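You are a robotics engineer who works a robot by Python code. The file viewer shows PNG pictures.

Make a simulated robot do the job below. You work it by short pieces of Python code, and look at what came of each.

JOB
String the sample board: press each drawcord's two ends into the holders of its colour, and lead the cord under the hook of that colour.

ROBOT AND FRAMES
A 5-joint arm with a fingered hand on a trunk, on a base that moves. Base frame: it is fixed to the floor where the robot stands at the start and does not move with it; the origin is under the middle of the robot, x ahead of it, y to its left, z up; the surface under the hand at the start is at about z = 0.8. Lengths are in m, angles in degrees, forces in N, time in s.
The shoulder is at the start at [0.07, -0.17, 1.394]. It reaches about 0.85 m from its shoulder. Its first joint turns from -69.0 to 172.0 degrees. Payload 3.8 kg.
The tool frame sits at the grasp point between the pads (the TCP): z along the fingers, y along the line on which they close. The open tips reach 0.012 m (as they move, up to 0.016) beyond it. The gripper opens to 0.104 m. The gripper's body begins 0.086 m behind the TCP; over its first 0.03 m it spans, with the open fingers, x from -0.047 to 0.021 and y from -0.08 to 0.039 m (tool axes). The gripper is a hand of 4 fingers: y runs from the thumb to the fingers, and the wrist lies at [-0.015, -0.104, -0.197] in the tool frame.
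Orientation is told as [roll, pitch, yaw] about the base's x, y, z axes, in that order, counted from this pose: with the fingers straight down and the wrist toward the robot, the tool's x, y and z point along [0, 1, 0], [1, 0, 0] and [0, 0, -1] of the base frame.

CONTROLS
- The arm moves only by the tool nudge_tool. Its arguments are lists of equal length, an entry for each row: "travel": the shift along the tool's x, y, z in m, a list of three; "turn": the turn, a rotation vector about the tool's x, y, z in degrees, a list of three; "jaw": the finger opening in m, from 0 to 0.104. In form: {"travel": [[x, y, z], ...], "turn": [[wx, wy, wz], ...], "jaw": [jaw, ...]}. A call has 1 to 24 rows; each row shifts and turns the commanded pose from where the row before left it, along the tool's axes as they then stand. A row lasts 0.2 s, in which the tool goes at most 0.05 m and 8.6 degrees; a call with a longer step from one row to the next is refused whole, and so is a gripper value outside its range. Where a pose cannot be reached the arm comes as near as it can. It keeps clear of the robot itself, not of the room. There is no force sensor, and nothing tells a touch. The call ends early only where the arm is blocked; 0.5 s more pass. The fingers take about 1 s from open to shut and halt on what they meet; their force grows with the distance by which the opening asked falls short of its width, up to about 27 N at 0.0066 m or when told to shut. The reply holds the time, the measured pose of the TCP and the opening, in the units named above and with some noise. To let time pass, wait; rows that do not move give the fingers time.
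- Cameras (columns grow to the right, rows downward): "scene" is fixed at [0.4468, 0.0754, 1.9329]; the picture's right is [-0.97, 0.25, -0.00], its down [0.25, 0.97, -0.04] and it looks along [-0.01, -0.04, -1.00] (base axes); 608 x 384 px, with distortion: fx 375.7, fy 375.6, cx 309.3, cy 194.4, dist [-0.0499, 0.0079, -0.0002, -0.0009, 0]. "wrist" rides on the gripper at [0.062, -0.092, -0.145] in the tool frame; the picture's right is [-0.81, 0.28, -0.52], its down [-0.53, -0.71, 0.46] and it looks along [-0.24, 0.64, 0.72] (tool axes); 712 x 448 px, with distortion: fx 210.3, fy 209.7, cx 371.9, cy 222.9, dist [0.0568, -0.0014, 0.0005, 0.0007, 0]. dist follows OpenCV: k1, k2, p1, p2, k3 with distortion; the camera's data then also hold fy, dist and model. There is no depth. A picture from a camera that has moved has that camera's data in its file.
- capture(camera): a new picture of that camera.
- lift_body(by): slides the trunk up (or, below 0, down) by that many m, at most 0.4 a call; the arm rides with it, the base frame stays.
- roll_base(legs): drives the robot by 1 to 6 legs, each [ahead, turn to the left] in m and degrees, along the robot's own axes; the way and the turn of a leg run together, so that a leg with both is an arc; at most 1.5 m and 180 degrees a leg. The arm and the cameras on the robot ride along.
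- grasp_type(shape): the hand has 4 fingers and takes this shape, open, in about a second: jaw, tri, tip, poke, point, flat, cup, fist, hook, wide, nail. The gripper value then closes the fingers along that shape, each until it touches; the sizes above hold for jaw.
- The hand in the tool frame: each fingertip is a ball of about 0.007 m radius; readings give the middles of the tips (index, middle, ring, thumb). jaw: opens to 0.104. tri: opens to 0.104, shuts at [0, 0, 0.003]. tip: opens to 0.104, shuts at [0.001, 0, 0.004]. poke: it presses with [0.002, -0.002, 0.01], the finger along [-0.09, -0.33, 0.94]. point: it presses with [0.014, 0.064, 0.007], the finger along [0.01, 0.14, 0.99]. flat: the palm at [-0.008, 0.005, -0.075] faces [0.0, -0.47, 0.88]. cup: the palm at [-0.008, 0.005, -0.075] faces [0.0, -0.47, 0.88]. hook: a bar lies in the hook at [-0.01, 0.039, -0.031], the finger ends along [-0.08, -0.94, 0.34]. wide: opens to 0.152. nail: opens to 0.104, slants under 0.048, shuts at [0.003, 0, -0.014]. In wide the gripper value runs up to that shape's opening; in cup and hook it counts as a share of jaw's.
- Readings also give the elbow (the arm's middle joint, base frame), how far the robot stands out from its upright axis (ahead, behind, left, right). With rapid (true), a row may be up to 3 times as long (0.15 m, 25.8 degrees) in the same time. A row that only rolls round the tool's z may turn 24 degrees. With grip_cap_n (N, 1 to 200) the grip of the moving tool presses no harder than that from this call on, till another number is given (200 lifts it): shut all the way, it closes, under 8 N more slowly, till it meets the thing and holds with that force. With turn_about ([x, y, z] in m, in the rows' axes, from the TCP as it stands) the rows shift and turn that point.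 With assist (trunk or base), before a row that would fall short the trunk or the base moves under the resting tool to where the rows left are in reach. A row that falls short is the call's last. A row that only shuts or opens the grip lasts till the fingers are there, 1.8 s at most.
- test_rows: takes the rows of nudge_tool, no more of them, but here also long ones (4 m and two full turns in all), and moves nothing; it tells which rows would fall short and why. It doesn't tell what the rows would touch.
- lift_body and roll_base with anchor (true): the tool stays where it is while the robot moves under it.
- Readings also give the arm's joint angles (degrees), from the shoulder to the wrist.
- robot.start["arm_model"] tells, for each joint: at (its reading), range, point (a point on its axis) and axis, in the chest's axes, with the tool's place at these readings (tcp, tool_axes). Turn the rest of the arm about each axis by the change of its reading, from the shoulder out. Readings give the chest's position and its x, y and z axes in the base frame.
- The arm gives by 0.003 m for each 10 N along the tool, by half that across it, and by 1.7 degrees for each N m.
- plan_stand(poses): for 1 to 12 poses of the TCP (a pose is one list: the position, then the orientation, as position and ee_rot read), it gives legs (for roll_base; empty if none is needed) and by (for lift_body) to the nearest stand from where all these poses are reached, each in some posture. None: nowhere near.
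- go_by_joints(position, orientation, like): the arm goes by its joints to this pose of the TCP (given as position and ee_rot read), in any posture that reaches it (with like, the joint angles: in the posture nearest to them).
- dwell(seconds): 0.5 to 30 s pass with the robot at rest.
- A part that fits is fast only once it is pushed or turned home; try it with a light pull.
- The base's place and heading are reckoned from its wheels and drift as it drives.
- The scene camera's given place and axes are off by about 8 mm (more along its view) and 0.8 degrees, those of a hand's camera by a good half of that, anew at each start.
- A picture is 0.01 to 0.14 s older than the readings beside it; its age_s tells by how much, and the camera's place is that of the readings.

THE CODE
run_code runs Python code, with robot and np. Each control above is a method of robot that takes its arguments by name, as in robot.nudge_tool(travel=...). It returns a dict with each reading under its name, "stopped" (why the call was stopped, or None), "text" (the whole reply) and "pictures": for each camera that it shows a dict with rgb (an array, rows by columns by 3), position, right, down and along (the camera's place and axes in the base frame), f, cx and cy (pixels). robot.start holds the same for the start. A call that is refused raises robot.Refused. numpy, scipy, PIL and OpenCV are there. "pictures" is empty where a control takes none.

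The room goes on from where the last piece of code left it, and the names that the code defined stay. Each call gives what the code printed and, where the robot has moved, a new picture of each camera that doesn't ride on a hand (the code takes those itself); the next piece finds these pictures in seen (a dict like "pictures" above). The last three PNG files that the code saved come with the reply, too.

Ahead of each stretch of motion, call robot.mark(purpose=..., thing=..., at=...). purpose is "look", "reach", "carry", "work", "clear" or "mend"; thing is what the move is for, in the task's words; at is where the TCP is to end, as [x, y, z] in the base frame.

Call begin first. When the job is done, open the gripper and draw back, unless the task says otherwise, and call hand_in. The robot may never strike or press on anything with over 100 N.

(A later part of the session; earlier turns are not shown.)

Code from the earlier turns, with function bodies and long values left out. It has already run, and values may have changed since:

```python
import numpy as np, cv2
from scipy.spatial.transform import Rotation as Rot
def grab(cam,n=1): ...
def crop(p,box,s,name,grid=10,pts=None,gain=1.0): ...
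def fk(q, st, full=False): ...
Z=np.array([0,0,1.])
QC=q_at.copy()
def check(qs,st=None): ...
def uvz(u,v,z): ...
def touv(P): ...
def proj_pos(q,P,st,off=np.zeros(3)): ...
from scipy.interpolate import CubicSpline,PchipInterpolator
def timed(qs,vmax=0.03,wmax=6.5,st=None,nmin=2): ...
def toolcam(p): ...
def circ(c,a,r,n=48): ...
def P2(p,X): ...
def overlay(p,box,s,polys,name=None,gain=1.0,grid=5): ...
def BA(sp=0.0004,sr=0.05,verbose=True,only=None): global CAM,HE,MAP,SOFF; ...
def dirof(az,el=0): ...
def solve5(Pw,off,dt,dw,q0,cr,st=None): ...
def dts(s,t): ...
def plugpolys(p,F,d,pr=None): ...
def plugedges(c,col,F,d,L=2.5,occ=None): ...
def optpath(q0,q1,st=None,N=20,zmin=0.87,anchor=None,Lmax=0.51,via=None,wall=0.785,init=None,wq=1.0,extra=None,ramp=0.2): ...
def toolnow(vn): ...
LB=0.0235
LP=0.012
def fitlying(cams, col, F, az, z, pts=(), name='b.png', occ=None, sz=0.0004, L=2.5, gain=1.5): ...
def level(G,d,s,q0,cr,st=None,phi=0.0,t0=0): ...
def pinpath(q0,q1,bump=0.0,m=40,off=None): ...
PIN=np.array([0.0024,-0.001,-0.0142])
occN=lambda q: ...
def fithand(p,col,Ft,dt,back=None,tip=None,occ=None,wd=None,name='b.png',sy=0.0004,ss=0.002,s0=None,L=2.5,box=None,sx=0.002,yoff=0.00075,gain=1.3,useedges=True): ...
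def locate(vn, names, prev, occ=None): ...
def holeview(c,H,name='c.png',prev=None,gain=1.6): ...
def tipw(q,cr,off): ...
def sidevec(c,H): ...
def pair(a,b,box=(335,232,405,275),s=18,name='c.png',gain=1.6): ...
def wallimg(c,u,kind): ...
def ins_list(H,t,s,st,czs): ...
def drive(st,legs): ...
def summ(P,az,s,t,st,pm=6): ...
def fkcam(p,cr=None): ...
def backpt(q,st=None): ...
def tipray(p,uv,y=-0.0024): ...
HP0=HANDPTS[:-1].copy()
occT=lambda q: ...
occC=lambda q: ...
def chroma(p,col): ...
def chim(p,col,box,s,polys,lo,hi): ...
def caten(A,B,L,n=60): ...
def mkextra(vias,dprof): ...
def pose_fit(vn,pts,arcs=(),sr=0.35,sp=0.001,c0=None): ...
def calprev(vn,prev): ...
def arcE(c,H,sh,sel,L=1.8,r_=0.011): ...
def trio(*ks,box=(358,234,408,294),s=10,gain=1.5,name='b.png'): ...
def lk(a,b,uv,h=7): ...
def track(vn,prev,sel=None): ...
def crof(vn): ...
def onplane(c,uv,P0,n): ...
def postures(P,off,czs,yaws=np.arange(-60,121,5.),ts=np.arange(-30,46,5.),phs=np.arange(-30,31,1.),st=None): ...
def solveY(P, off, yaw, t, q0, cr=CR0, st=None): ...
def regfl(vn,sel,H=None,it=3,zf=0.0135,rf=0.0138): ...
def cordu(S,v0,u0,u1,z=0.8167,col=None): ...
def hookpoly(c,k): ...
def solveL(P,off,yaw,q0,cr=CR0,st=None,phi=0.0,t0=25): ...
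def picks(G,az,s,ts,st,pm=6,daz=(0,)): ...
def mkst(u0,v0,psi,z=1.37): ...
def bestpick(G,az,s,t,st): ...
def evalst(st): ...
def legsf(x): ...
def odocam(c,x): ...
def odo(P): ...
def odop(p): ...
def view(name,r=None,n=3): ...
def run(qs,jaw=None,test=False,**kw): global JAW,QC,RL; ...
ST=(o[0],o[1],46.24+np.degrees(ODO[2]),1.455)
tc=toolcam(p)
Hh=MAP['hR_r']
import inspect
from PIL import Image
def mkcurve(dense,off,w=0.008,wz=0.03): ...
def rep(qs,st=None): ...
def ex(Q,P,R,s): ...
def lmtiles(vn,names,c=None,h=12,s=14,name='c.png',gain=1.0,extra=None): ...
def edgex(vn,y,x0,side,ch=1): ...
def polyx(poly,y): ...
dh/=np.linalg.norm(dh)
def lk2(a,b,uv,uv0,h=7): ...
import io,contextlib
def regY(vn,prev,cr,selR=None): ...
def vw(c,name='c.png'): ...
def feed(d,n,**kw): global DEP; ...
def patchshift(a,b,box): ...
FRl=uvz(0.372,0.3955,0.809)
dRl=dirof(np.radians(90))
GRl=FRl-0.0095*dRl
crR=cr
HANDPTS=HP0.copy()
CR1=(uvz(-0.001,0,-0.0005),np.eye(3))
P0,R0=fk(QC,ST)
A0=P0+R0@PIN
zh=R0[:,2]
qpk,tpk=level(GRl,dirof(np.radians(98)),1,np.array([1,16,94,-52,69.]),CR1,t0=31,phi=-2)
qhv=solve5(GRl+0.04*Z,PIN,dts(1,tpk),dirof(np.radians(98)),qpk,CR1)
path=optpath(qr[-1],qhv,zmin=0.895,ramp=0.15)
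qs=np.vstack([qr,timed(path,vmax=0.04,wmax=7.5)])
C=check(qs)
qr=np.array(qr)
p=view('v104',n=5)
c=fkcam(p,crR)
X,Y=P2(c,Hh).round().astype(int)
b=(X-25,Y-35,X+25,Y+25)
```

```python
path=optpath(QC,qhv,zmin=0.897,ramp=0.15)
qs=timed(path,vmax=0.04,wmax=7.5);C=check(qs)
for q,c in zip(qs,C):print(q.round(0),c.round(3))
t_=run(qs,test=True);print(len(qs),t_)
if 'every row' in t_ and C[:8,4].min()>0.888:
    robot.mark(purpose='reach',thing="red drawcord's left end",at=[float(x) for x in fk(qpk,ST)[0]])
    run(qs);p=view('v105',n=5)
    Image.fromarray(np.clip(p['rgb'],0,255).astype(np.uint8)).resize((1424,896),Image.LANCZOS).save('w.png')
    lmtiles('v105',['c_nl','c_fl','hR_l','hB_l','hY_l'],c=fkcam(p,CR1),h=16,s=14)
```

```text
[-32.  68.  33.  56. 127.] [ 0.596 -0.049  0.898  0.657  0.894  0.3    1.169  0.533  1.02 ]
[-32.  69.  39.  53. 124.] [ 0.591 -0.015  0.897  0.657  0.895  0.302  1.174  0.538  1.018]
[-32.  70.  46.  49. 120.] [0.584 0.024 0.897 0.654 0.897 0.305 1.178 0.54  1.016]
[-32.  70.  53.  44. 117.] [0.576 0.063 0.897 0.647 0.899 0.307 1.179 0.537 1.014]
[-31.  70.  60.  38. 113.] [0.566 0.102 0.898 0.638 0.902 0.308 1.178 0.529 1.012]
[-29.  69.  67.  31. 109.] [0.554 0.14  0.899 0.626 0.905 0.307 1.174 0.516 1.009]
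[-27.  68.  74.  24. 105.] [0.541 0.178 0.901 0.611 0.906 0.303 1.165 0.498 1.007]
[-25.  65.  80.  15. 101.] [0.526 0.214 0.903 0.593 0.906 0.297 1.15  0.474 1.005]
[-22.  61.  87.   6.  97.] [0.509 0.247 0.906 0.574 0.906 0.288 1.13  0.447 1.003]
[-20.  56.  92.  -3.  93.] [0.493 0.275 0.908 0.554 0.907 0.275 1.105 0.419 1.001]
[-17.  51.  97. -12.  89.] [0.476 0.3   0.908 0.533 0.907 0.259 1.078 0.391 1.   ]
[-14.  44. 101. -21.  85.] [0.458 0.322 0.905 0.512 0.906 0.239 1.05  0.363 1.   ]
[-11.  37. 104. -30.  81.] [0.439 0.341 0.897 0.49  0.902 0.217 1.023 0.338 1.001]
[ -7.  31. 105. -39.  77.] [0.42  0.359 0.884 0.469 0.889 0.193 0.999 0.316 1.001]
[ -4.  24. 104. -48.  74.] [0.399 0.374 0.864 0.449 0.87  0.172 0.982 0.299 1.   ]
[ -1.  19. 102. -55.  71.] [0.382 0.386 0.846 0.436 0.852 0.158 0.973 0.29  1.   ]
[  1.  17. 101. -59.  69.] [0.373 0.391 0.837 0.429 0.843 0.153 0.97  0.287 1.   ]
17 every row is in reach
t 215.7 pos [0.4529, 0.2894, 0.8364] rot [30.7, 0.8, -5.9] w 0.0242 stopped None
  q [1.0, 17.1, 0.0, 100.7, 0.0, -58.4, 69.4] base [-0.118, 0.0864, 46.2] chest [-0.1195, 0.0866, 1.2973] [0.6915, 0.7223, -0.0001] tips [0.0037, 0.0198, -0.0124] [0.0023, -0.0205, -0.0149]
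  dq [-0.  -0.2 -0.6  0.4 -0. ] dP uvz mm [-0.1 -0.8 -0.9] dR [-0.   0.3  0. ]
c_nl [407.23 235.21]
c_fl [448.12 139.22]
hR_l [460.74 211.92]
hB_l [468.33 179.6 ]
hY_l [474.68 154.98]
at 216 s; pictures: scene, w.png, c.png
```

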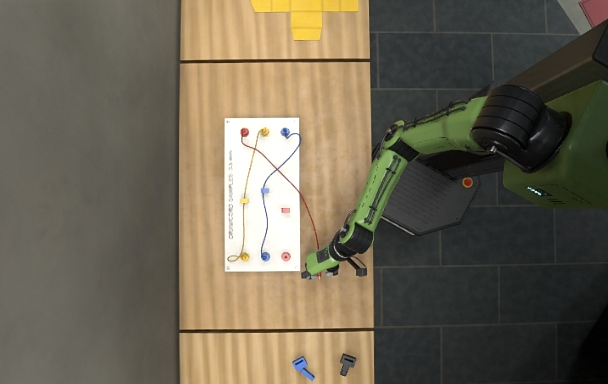

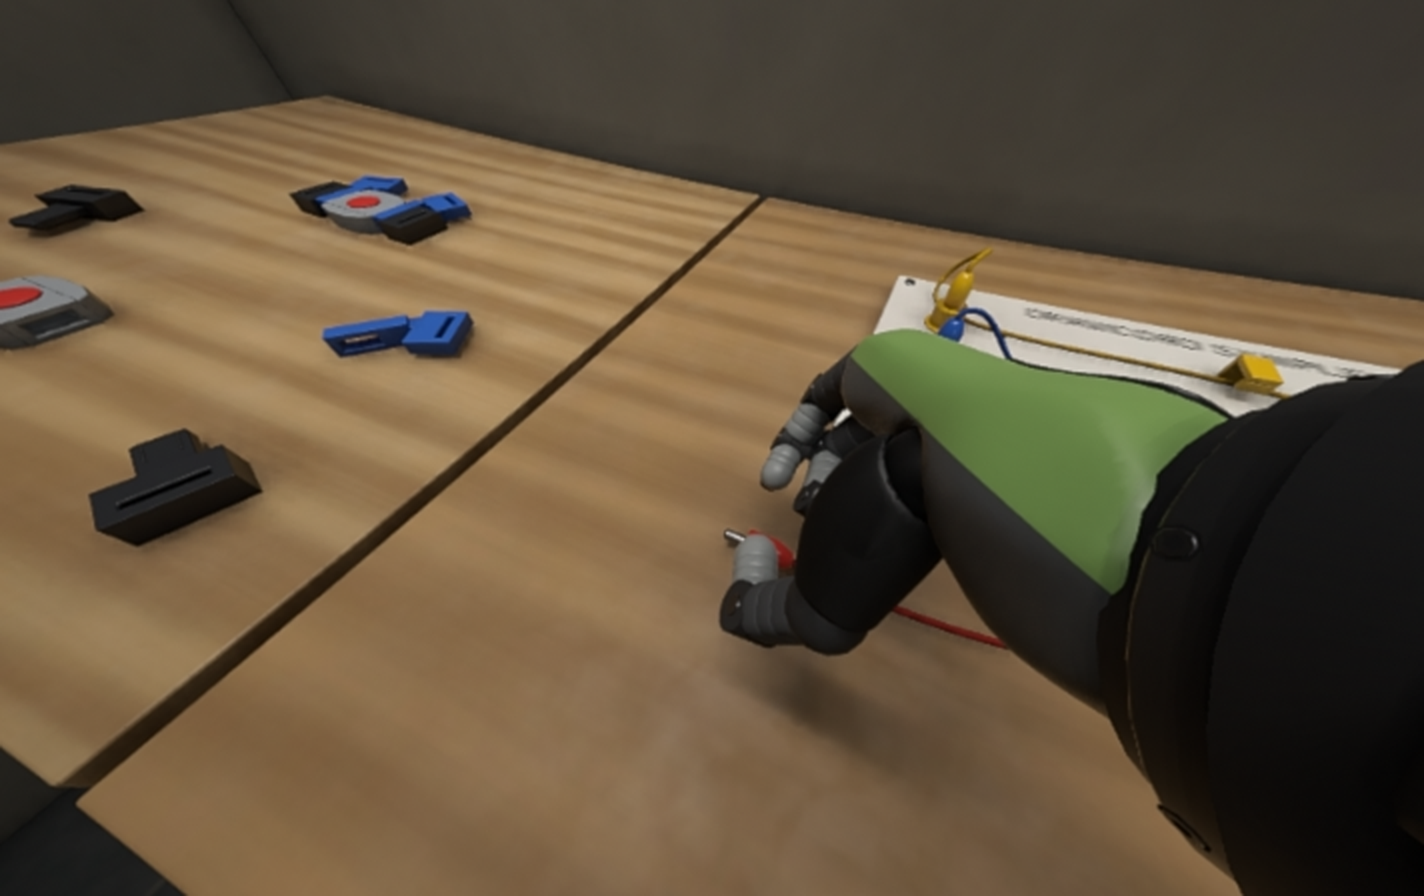

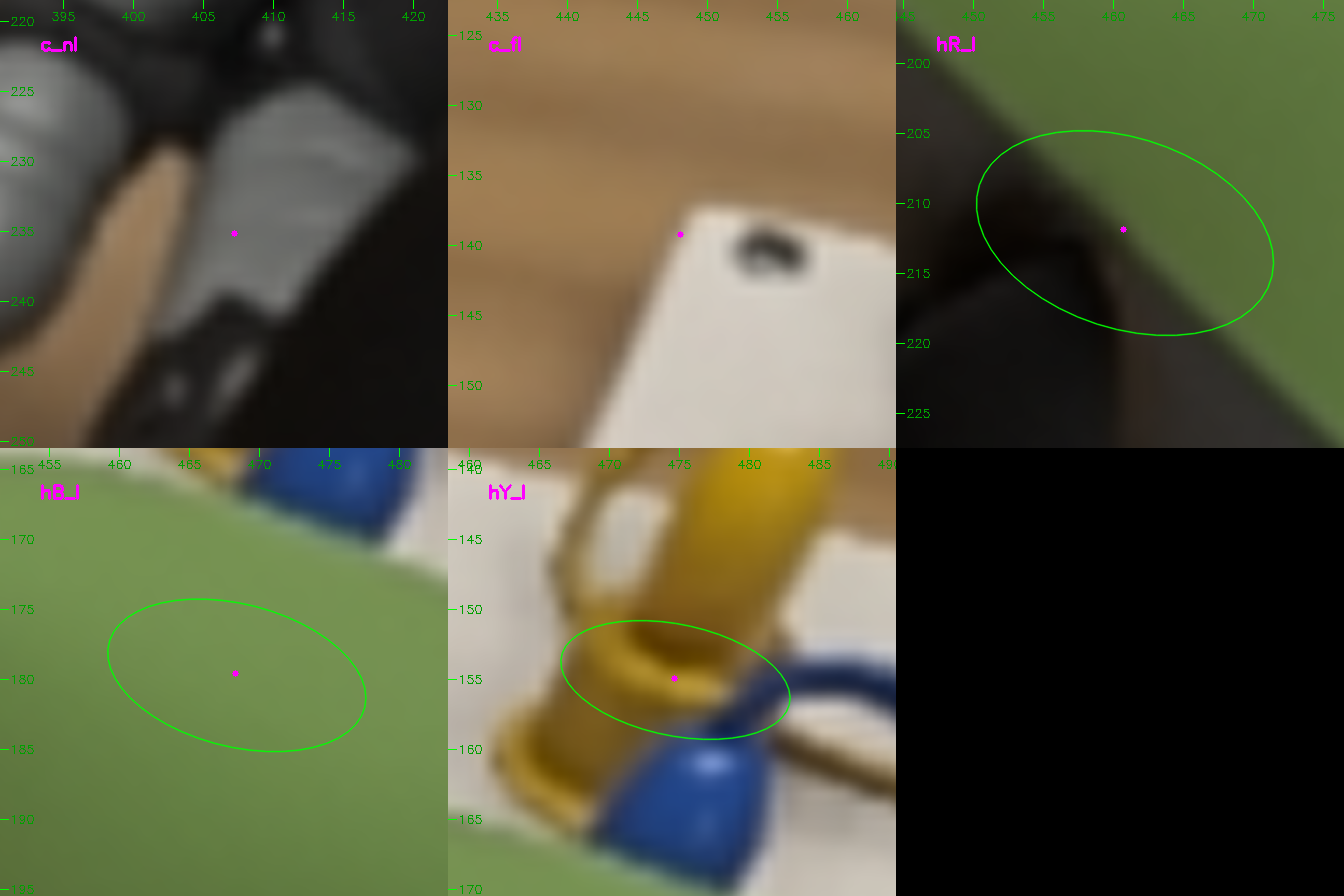

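```python
c=fkcam(p,CR1)
A=overlay(c,(350,252,410,297),14,plugpolys(c,FRl,dRl),gain=1.4);B=crop(c,(350,252,410,297),14,None,grid=5,gain=1.4)
Image.fromarray(np.vstack([A,B])).save('c.png')
print(P2(c,FRl+(LP-0.001)*dRl),P2(c,FRl-LB*dRl))
HKY=uvz(0.594,0.1635,0.835)
box=lambda H:np.array([H+uvz(a*0.0125,b*0.007,0) for a,b in ((-1,-1),(1,-1),(1,1),(-1,1))])
overlay(c,(600,165,660,205),14,[P2(c,box(HKY))],name='a.png');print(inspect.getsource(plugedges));print(occN)
```

```text
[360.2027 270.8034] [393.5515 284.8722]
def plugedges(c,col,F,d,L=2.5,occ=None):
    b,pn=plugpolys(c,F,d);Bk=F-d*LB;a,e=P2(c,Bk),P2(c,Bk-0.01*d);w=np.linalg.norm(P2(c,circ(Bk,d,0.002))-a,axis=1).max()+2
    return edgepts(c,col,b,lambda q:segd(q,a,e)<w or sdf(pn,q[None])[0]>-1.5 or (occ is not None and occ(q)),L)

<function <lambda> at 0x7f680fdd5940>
at 216 s; pictures: c.png, a.png
```

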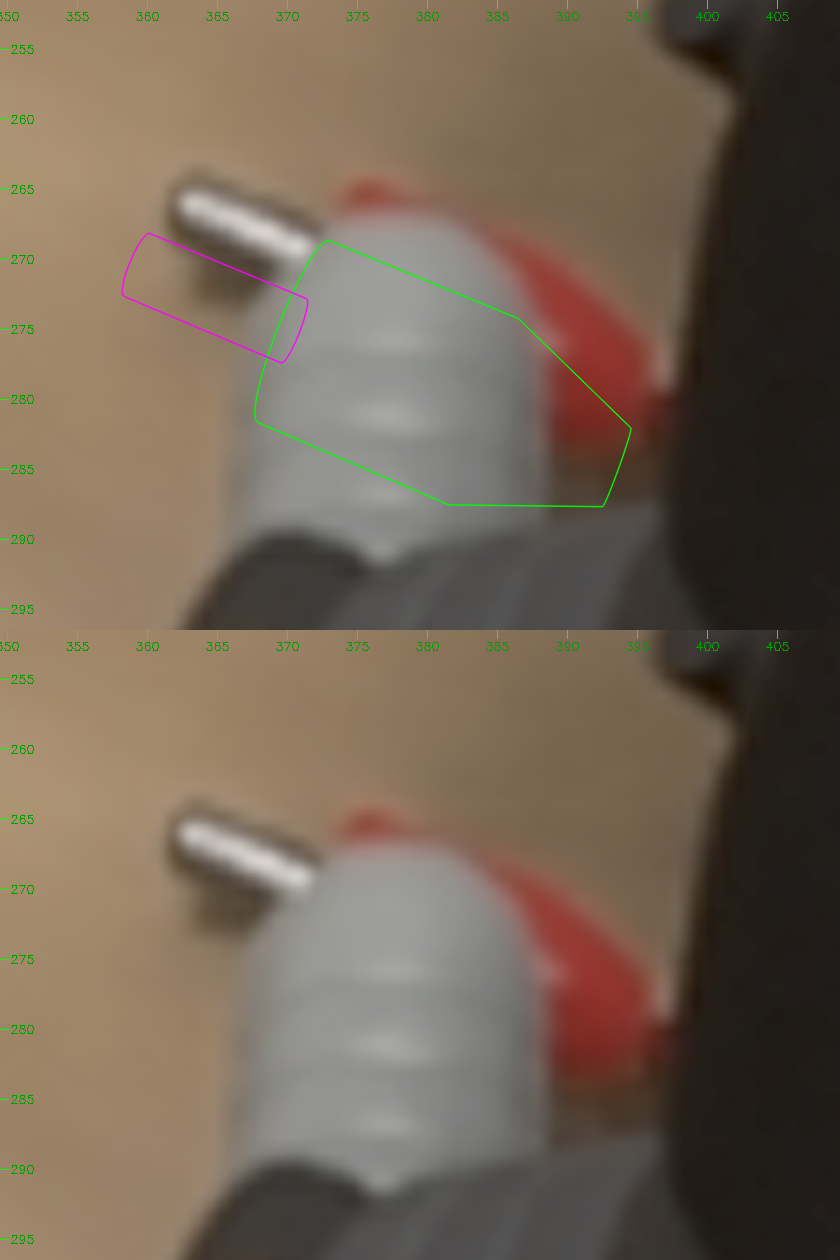

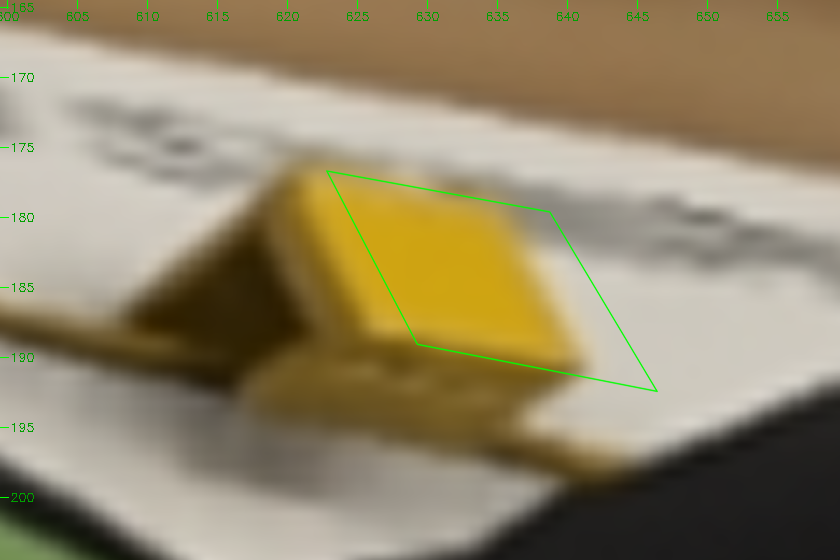

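```python
CRp=(uvz(-0.002,0.0005,-0.001),np.eye(3))
pts=[(MAP['c_fl'],np.array([448.9,137.0]),0.5),(MAP['hY_l'],np.array([475.6,152.5]),0.7),(FRl+(LP-0.001)*dRl,np.array([362.8,266.5]),1.2),(FRl-LB*dRl,np.array([396.2,280.3]),1.5),(HKY,np.array([630.8,183.3]),2.5)]
c=pose_fit('v105',pts,c0=fkcam(p,CRp),sr=0.3,sp=0.002)
cr=crof('v105');print(touv(cr[0])*1000,np.degrees(Rot.from_matrix(cr[1]).as_rotvec()))
occT=lambda q:(q[0]>363 and q[0]<390 and q[1]>265.5+0.045*(q[0]-377.5)**2-1) or q[0]>396
F,az=fitlying([c],'R',FRl,np.radians(90),0.809,pts=[(c,'tip',np.array([362.8,266.5])),(c,'back',np.array([396.2,280.3]))],occ=occT)
```

```text
rot [-0.22  0.11  0.  ] shift [-2.85  0.42 -0.03] res [-0.   0.2 -0.2  0.1 -0.4  0.3 -0.5  0.2  1.2 -0.8]
[-5.2752  0.3596 -1.3699] [-0.1122  0.2024 -0.0759]
plug F [0.3725 0.395  0.8091] az 89.9 rms 0.14 [14]
at 216 s; pictures: b.png
```

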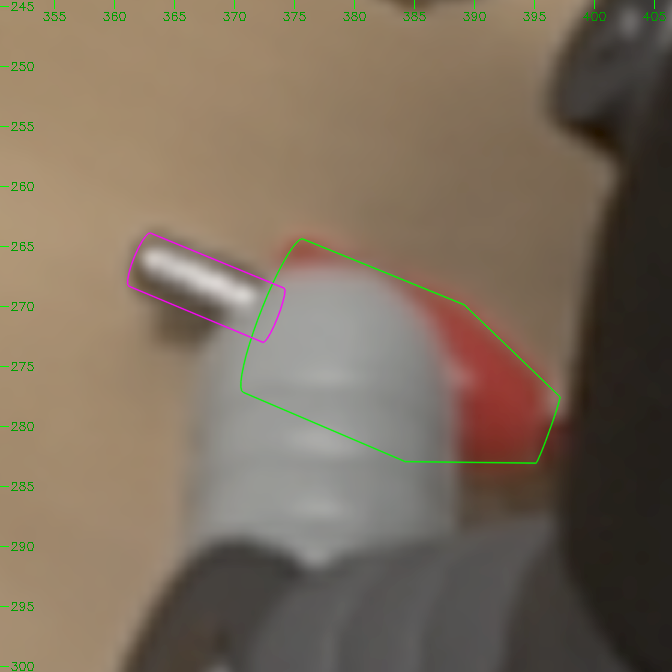

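```python
FRl=F.copy();dRl=dirof(az);GRl=FRl-0.0095*dRl;GRl[2]=0.8104
qpk,tpk=level(GRl,dirof(np.radians(98)),1,qpk,cr,t0=31,phi=-2);print(qpk,tpk)
A=tipw(QC,cr,PIN);q=QC;o=[]
for a,b in ((0.4,0.2),(0.85,0.5),(1,0.78),(1,0.94),(1,1)):
    q=solve5(A+(GRl-A)*np.array([a,a,b]),PIN,dts(1,tpk),dirof(np.radians(98)),q,cr);o.append(q)
qs=np.array(o);print(qs.round(1));P,R=fk(qs[-1],ST);print((P+cr[0]+HANDPTS@R.T@cr[1].T)[:,2].round(4))
robot.mark(purpose='reach',thing="red drawcord's left end",at=[float(x) for x in P])
run(qs);p=view('v106',n=5);c=fkcam(p,cr)
A=overlay(c,(350,232,410,282),13,plugpolys(c,FRl,dRl),gain=1.5);B=crop(c,(350,232,410,282),13,None,grid=5,gain=1.5)
Image.fromarray(np.hstack([A,B])).save('c.png')
Image.fromarray(np.clip(p['rgb'],0,255).astype(np.uint8)).resize((1424,896),Image.LANCZOS).save('w.png')
print(P2(tc,PIN),P2(c,GRl))
```

```text
[  1.7789  16.2966  93.4826 -53.2924  68.389 ] 29.501035434177123
[[  1.6  17.1  99.7 -58.8  68.6]
 [  1.6  16.9  97.3 -56.6  68.6]
 [  1.7  16.6  95.2 -54.7  68.5]
 [  1.8  16.4  93.9 -53.7  68.4]
 [  1.8  16.3  93.5 -53.3  68.4]]
[0.802  0.8376 0.856  0.8332 0.8821 0.8841 0.8774 0.9109 0.8221 0.968  0.803  0.806 ]
t 217.0 pos [0.4575, 0.2876, 0.7981] rot [29.9, 1.8, -5.5] w 0.0242 stopped None
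  q [1.6, 16.2, 0.0, 92.8, 0.0, -52.1, 68.2] base [-0.118, 0.0864, 46.2] chest [-0.1195, 0.0865, 1.2973] [0.6916, 0.7223, 0.0] tips [0.0037, 0.0198, -0.0124] [0.0023, -0.0205, -0.0149]
  dq [-0.2 -0.1 -0.7  1.2 -0.2] dP uvz mm [ 0.4 -0.2 -0.1] dR [ 0.3 -0.   0.3]
[382.3578 255.8746] [382.3578 255.8746]
at 217 s; pictures: scene, c.png, w.png
```

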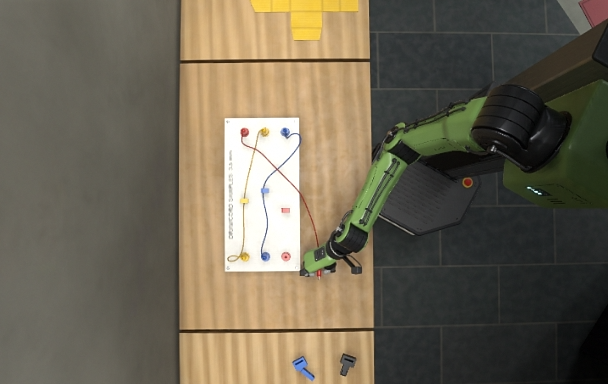

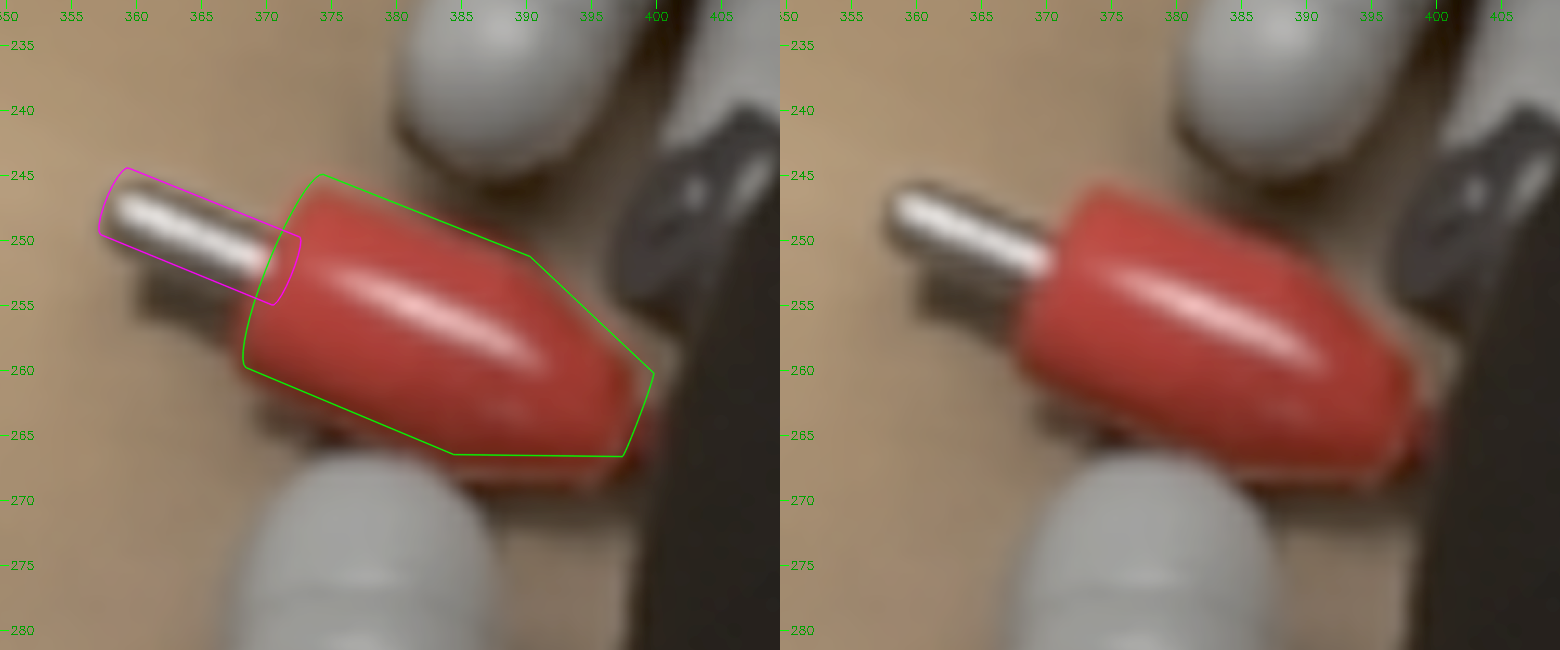

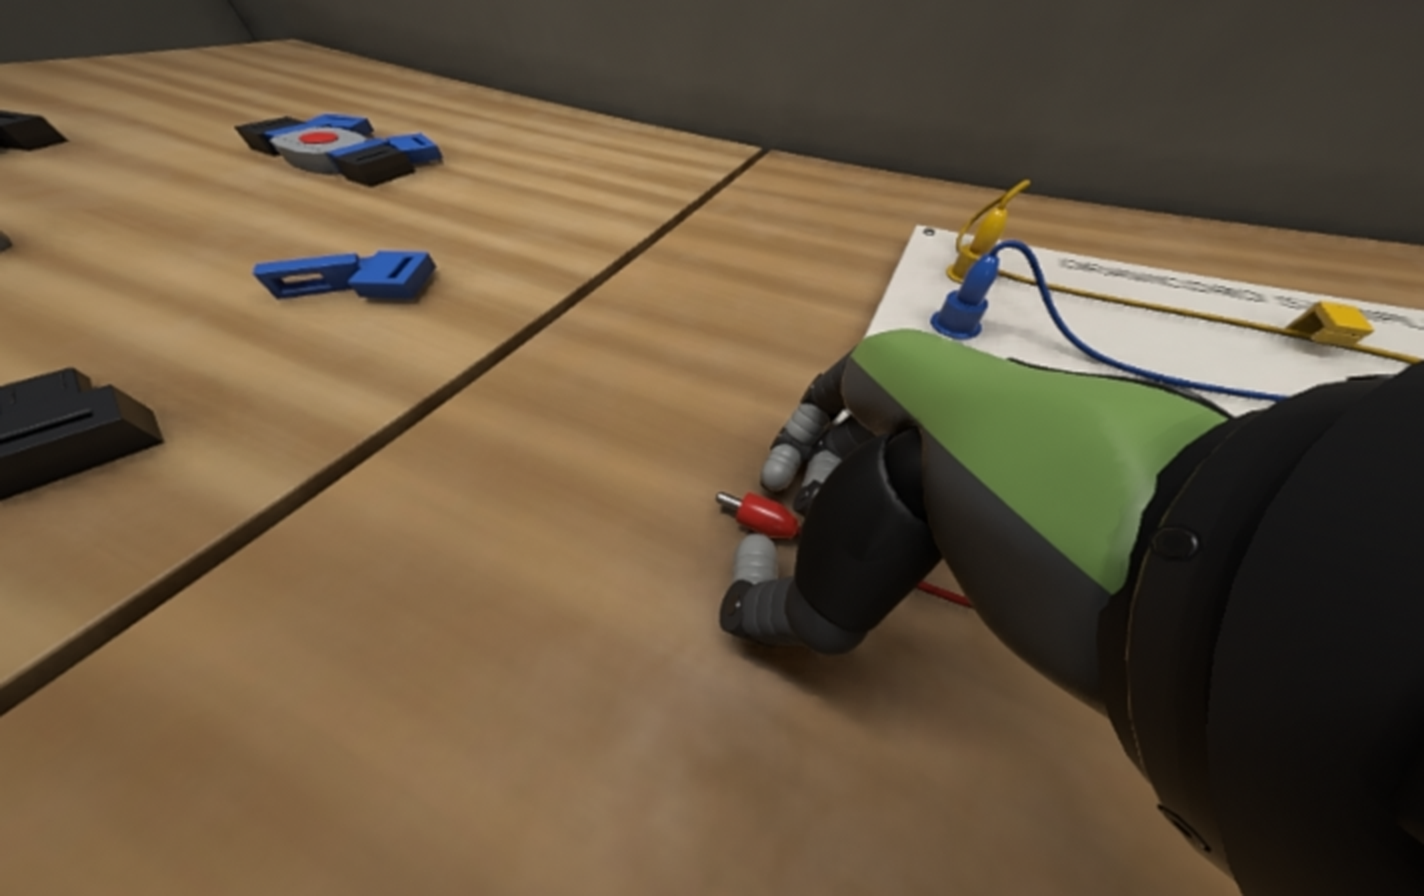

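```python
HB=MAP['hB_l'];c0=fkcam(p,cr);c=c0
uv=lk2('v105','v106',(448.9,137.0),P2(c0,MAP['c_fl']));print(uv,P2(c0,MAP['c_fl']))
for i in range(2):
    E=arcE(c,HB-0.0135*Z,[0,0],lambda Q:(Q[:,1]>Q[:,1].mean()+1),L=2.0 if i==0 else 1.3,r_=0.0138)
    pts=[(MAP['c_fl'],uv,0.5),(FRl+(LP-0.001)*dRl,np.array([358.9,247.6]),0.5)]
    with contextlib.redirect_stdout(io.StringIO()) as f: c=pose_fit('v106',pts,[(HB-0.0135*Z,0.0138,E,1.5)],c0=c0,sr=0.3,sp=0.002)
print(f.getvalue()[:120]);P,R=toolnow('v106');print('pinch',touv(P+R@PIN),touv(GRl))
X,Y=P2(c,HB).round().astype(int);b=(X-25,Y-30,X+25,Y+22)
overlay(c,b,14,[P2(c,circ(HB,Z,0.011)),P2(c,circ(HB-0.0135*Z,Z,0.0138)),plugpolys(c,HB,-Z)[0]],name='c.png',gain=1.3)
```

```text
[457.703  111.8335] [457.3747 110.5508]
rot [ 0.03 -0.03 -0.42] shift [-0.16 -0.47  1.41] res [-0.   0.7  0.1  0.8 -0.2 -0.2 -0.1 -0.  -0.1 -0.2 -0.2 -0.2 -0.1 
pinch [0.3725 0.385  0.8119] [0.3725 0.3855 0.8104]
at 217 s; pictures: c.png
```

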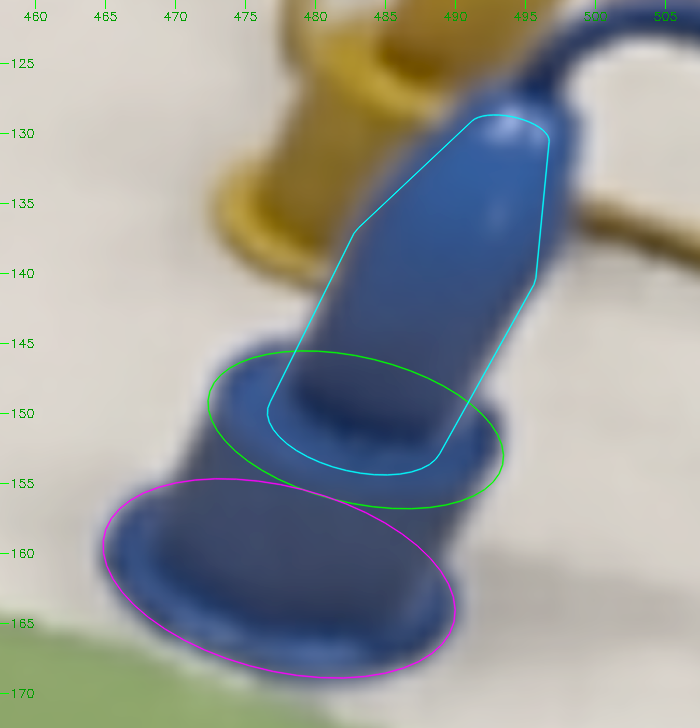

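```python
cr=crof('v106');GRl[2]=0.8104
q=solve5(GRl,PIN,dts(1,tpk),dirof(np.radians(98)),QC,(cr[0],np.eye(3)));q=proj_pos(QC,tipw(QC,(np.zeros(3),np.eye(3)),PIN)+uvz(0,0.0004,-0.0015),ST,PIN);print(q-QC)
run(np.array([q,q]),jaw=[0.024,0.0],grip_cap_n=8);p=view('v107',n=5)
Image.fromarray(crop(p,(350,232,410,282),20,None,grid=5,gain=1.5)).save('c.png')
```

```text
[ 0.139  -0.1039 -0.3566  0.0515  0.0081]
t 218.7 pos [0.4574, 0.287, 0.7955] rot [29.6, 2.1, -5.8] w 0.0081 stopped None
  q [2.0, 16.0, 0.0, 92.3, 0.0, -52.5, 68.3] base [-0.118, 0.0864, 46.2] chest [-0.1195, 0.0865, 1.2973] [0.6915, 0.7223, 0.0] tips [0.0045, 0.0102, -0.0127] [0.0023, -0.0139, -0.0149]
  dq [ 0.1 -0.2 -0.8  0.7 -0.1] dP uvz mm [ 0.4 -1.2 -1.2] dR [0.  0.1 0.1]
at 219 s; pictures: scene, c.png
```

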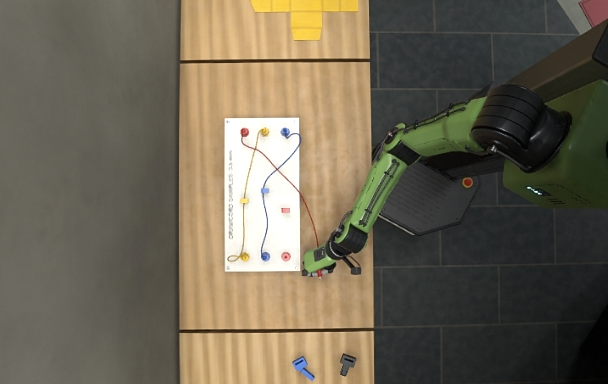

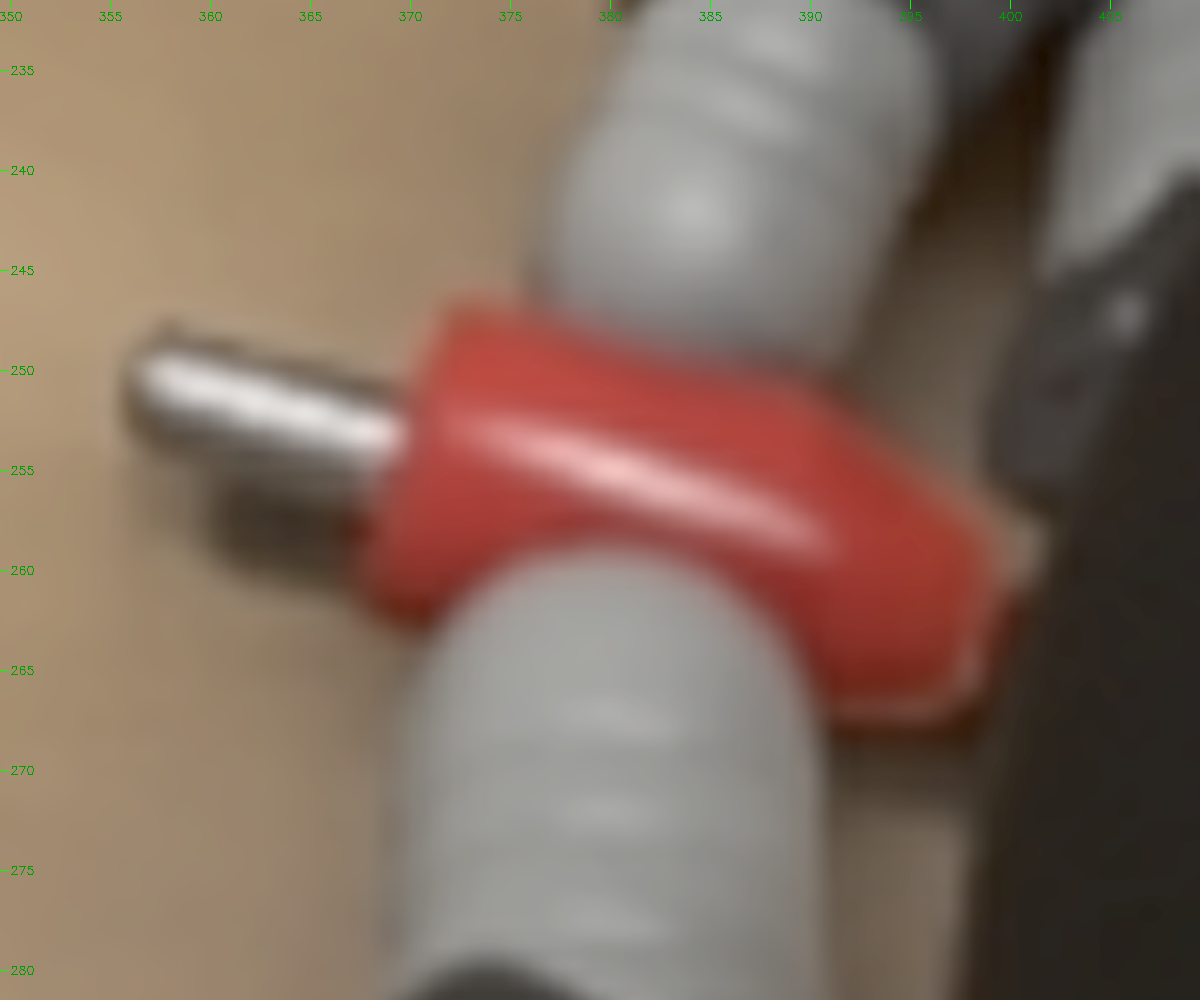

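```python
P,R=fk(QC,ST);zt=R.T@Z
d0=dts(1,tpk);Fh,dh=fithand(p,'R',PIN+0.0105*d0,d0,tip=np.array([356.6,250.3]),occ=occN,wd=[(zt,0.04)])
tip=Fh+LP*dh;BK=Fh-LB*dh;HANDPTS=np.vstack([HP0,tip]);Hh=MAP['hR_l'];tc=toolcam(p)
cr=(uvz(-0.0052,0,-0.0005),np.eye(3));CR0=cr
print(touv(backpt(QC)),touv(R@dh))
qh=solve5(Hh+0.014*Z,tip,dh,-Z,np.array([-1,25,90,-25,-42.]),cr);print(qh,check([qh]).round(3));P,R=fk(qh,ST);print(touv(R.T).round(2) if False else [touv(R[:,i]).round(2) for i in range(3)]);print(np.array([touv(x) for x in P+cr[0]+HANDPTS@R.T]).round(3))
```

```text
F [10.0064 -1.2368 -7.8299] d [0.8641 0.0191 0.5029] t 30.2 yaw 1.1 tip [20.3759 -1.0073 -1.7948] sd tip [0.7126 0.4623 0.1712] s 8.6 off [-0.9 -0.3  1.6] rms 0.23 43
[0.3737 0.3718 0.8082] [-0.1204  0.9927 -0.0114]
[ -2.4085  28.0687  94.8582 -30.0386 -40.5175] [[0.488 0.336 0.862 0.482 0.845 0.195 0.993 0.339 0.976]]
[array([-0.5 , -0.08, -0.86]), array([-0.12,  0.99, -0.02]), array([ 0.86,  0.09, -0.5 ])]
[[0.473 0.365 0.862]
 [0.434 0.385 0.866]
 [0.417 0.379 0.895]
 [0.442 0.372 0.936]
 [0.393 0.366 0.883]
 [0.4   0.306 0.884]
 [0.416 0.249 0.962]
 [0.382 0.244 0.903]
 [0.466 0.278 0.862]
 [0.327 0.225 0.862]
 [0.477 0.335 0.862]
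 [0.471 0.359 0.91 ]
 [0.472 0.333 0.844]]
at 219 s; pictures: b.png
```

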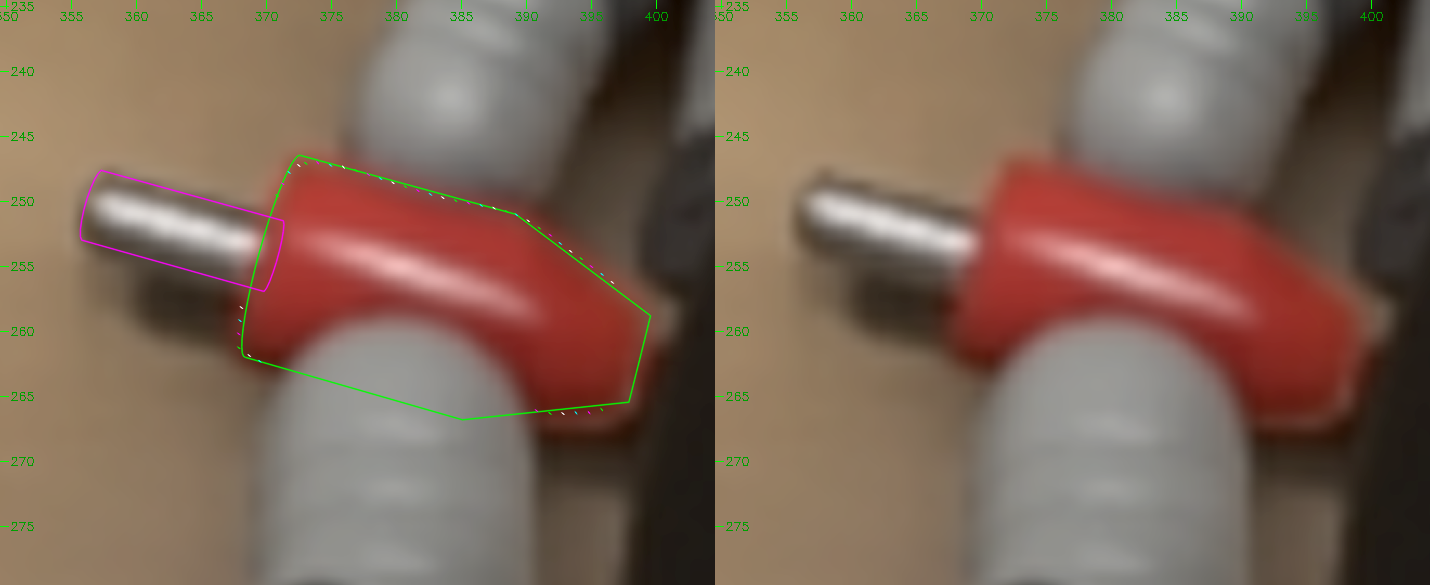

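```python
b0=touv(backpt(QC))
W=np.array([b0,(0.378,0.374,0.822),(0.40,0.383,0.834),(0.427,0.402,0.837),(0.44,0.432,0.837)])
tt=np.r_[0,np.cumsum(np.linalg.norm(np.diff(W,axis=0),axis=1))];tt/=tt[-1]
SP=CubicSpline(tt,W)
d_now=fk(QC,ST)[1]@dh
ss=np.array([0.05,0.14,0.26,0.39,0.52,0.64,0.75,0.84,0.91,0.965,1.0]);q=QC;o=[]
for s in ss:
    q=solve5(uvz(*SP(s)),BK,dh,dirof(np.radians(97-9*s),-np.radians(6*s)),q,cr);o.append(q)
qs=np.array(o);ANC=uvz(0.475,0.194,0.817);rep(qs)
P,R=fk(qs[-1],ST);print(np.array([touv(x) for x in P+cr[0]+HANDPTS@R.T]).round(3))
```

```text
[  2.  16.  94. -54.  69.] [0.374 0.372 0.814] 0.205 [0.435 0.808 0.151 0.969 0.295 0.97 ] [-0.11  0.99 -0.01] [-0.1   0.49 -0.87] [ 0.99  0.13 -0.03]
[  3.  17.  95. -57.  69.] [0.378 0.374 0.822] 0.205 [0.439 0.816 0.155 0.97  0.298 0.979] [-0.1   0.99 -0.01] [-0.09  0.48 -0.87] [ 0.99  0.12 -0.04]
[  5.  17.  94. -59.  70.] [0.388 0.378 0.83 ] 0.204 [0.449 0.823 0.163 0.972 0.307 0.988] [-0.08  1.   -0.03] [-0.09  0.47 -0.88] [ 0.99  0.1  -0.05]
[  7.  17.  92. -60.  70.] [0.401 0.383 0.834] 0.204 [0.463 0.827 0.172 0.976 0.318 0.994] [-0.06  1.   -0.04] [-0.08  0.46 -0.88] [ 1.    0.08 -0.05]
[ 10.  18.  89. -61.  70.] [0.413 0.39  0.836] 0.207 [0.476 0.828 0.18  0.98  0.33  0.999] [-0.04  1.   -0.05] [-0.08  0.45 -0.89] [ 1.    0.06 -0.06]
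[ 13.  17.  86. -62.  70.] [0.423 0.398 0.837] 0.211 [0.486 0.828 0.187 0.984 0.341 1.002] [-0.02  1.   -0.07] [-0.09  0.44 -0.89] [ 1.    0.04 -0.08]
[ 16.  17.  83. -63.  70.] [0.431 0.406 0.837] 0.218 [0.495 0.827 0.192 0.989 0.351 1.005] [-0.    1.   -0.08] [-0.1   0.43 -0.9 ] [ 0.99  0.02 -0.1 ]
[ 18.  17.  80. -64.  70.] [0.435 0.415 0.837] 0.225 [0.501 0.826 0.197 0.994 0.358 1.007] [ 0.01  1.   -0.09] [-0.11  0.43 -0.9 ] [ 0.99 -0.   -0.12]
[ 20.  16.  77. -64.  70.] [0.438 0.422 0.837] 0.232 [0.504 0.826 0.2   0.998 0.363 1.009] [ 0.02  1.   -0.1 ] [-0.12  0.42 -0.9 ] [ 0.99 -0.01 -0.14]
[ 22.  16.  75. -65.  70.] [0.439 0.428 0.837] 0.237 [0.506 0.825 0.202 1.001 0.367 1.011] [ 0.03  0.99 -0.1 ] [-0.13  0.42 -0.9 ] [ 0.99 -0.03 -0.16]
[ 23.  15.  74. -65.  70.] [0.44  0.432 0.837] 0.241 [0.507 0.825 0.203 1.004 0.369 1.013] [ 0.03  0.99 -0.1 ] [-0.14  0.42 -0.9 ] [ 0.98 -0.03 -0.17]
11
[[0.471 0.448 0.824]
 [0.501 0.446 0.856]
 [0.499 0.419 0.878]
 [0.484 0.376 0.86 ]
 [0.494 0.434 0.903]
 [0.435 0.436 0.914]
 [0.373 0.361 0.922]
 [0.38  0.423 0.95 ]
 [0.39  0.454 0.855]
 [0.378 0.469 1.004]
 [0.441 0.449 0.829]
 [0.464 0.4   0.833]
 [0.441 0.467 0.833]]
at 219 s; pictures: none, as the robot has not moved
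```

```python
robot.mark(purpose='carry',thing="red drawcord under the red hook",at=[float(x) for x in fk(qs[-1],ST)[0]])
run(qs);p=view('v108',n=5)
Image.fromarray(np.clip(p['rgb'],0,255).astype(np.uint8)).resize((1424,896),Image.LANCZOS).save('w.png')
pair('v107','v108',box=(345,232,415,277),s=14,name='a.png',gain=1.3)
s_=grab('scene',5);crop(s_,(200,100,360,310),5,'s.png',grid=0)
```

```text
t 221.4 pos [0.5365, 0.3291, 0.824] rot [24.2, 10.1, -16.0] w 0.0073 stopped None
  q [23.3, 15.1, 0.0, 73.1, 0.0, -65.0, 70.1] base [-0.118, 0.0864, 46.2] chest [-0.1195, 0.0865, 1.2973] [0.6916, 0.7223, 0.0] tips [0.0045, 0.0102, -0.0127] [0.0023, -0.0139, -0.0149]
  dq [ 0.1 -0.2 -0.7  0.4  0. ] dP uvz mm [-0.4 -0.4  0.3] dR [-0.   0.3 -0.1]
at 221 s; pictures: scene, w.png, a.png, s.png
```

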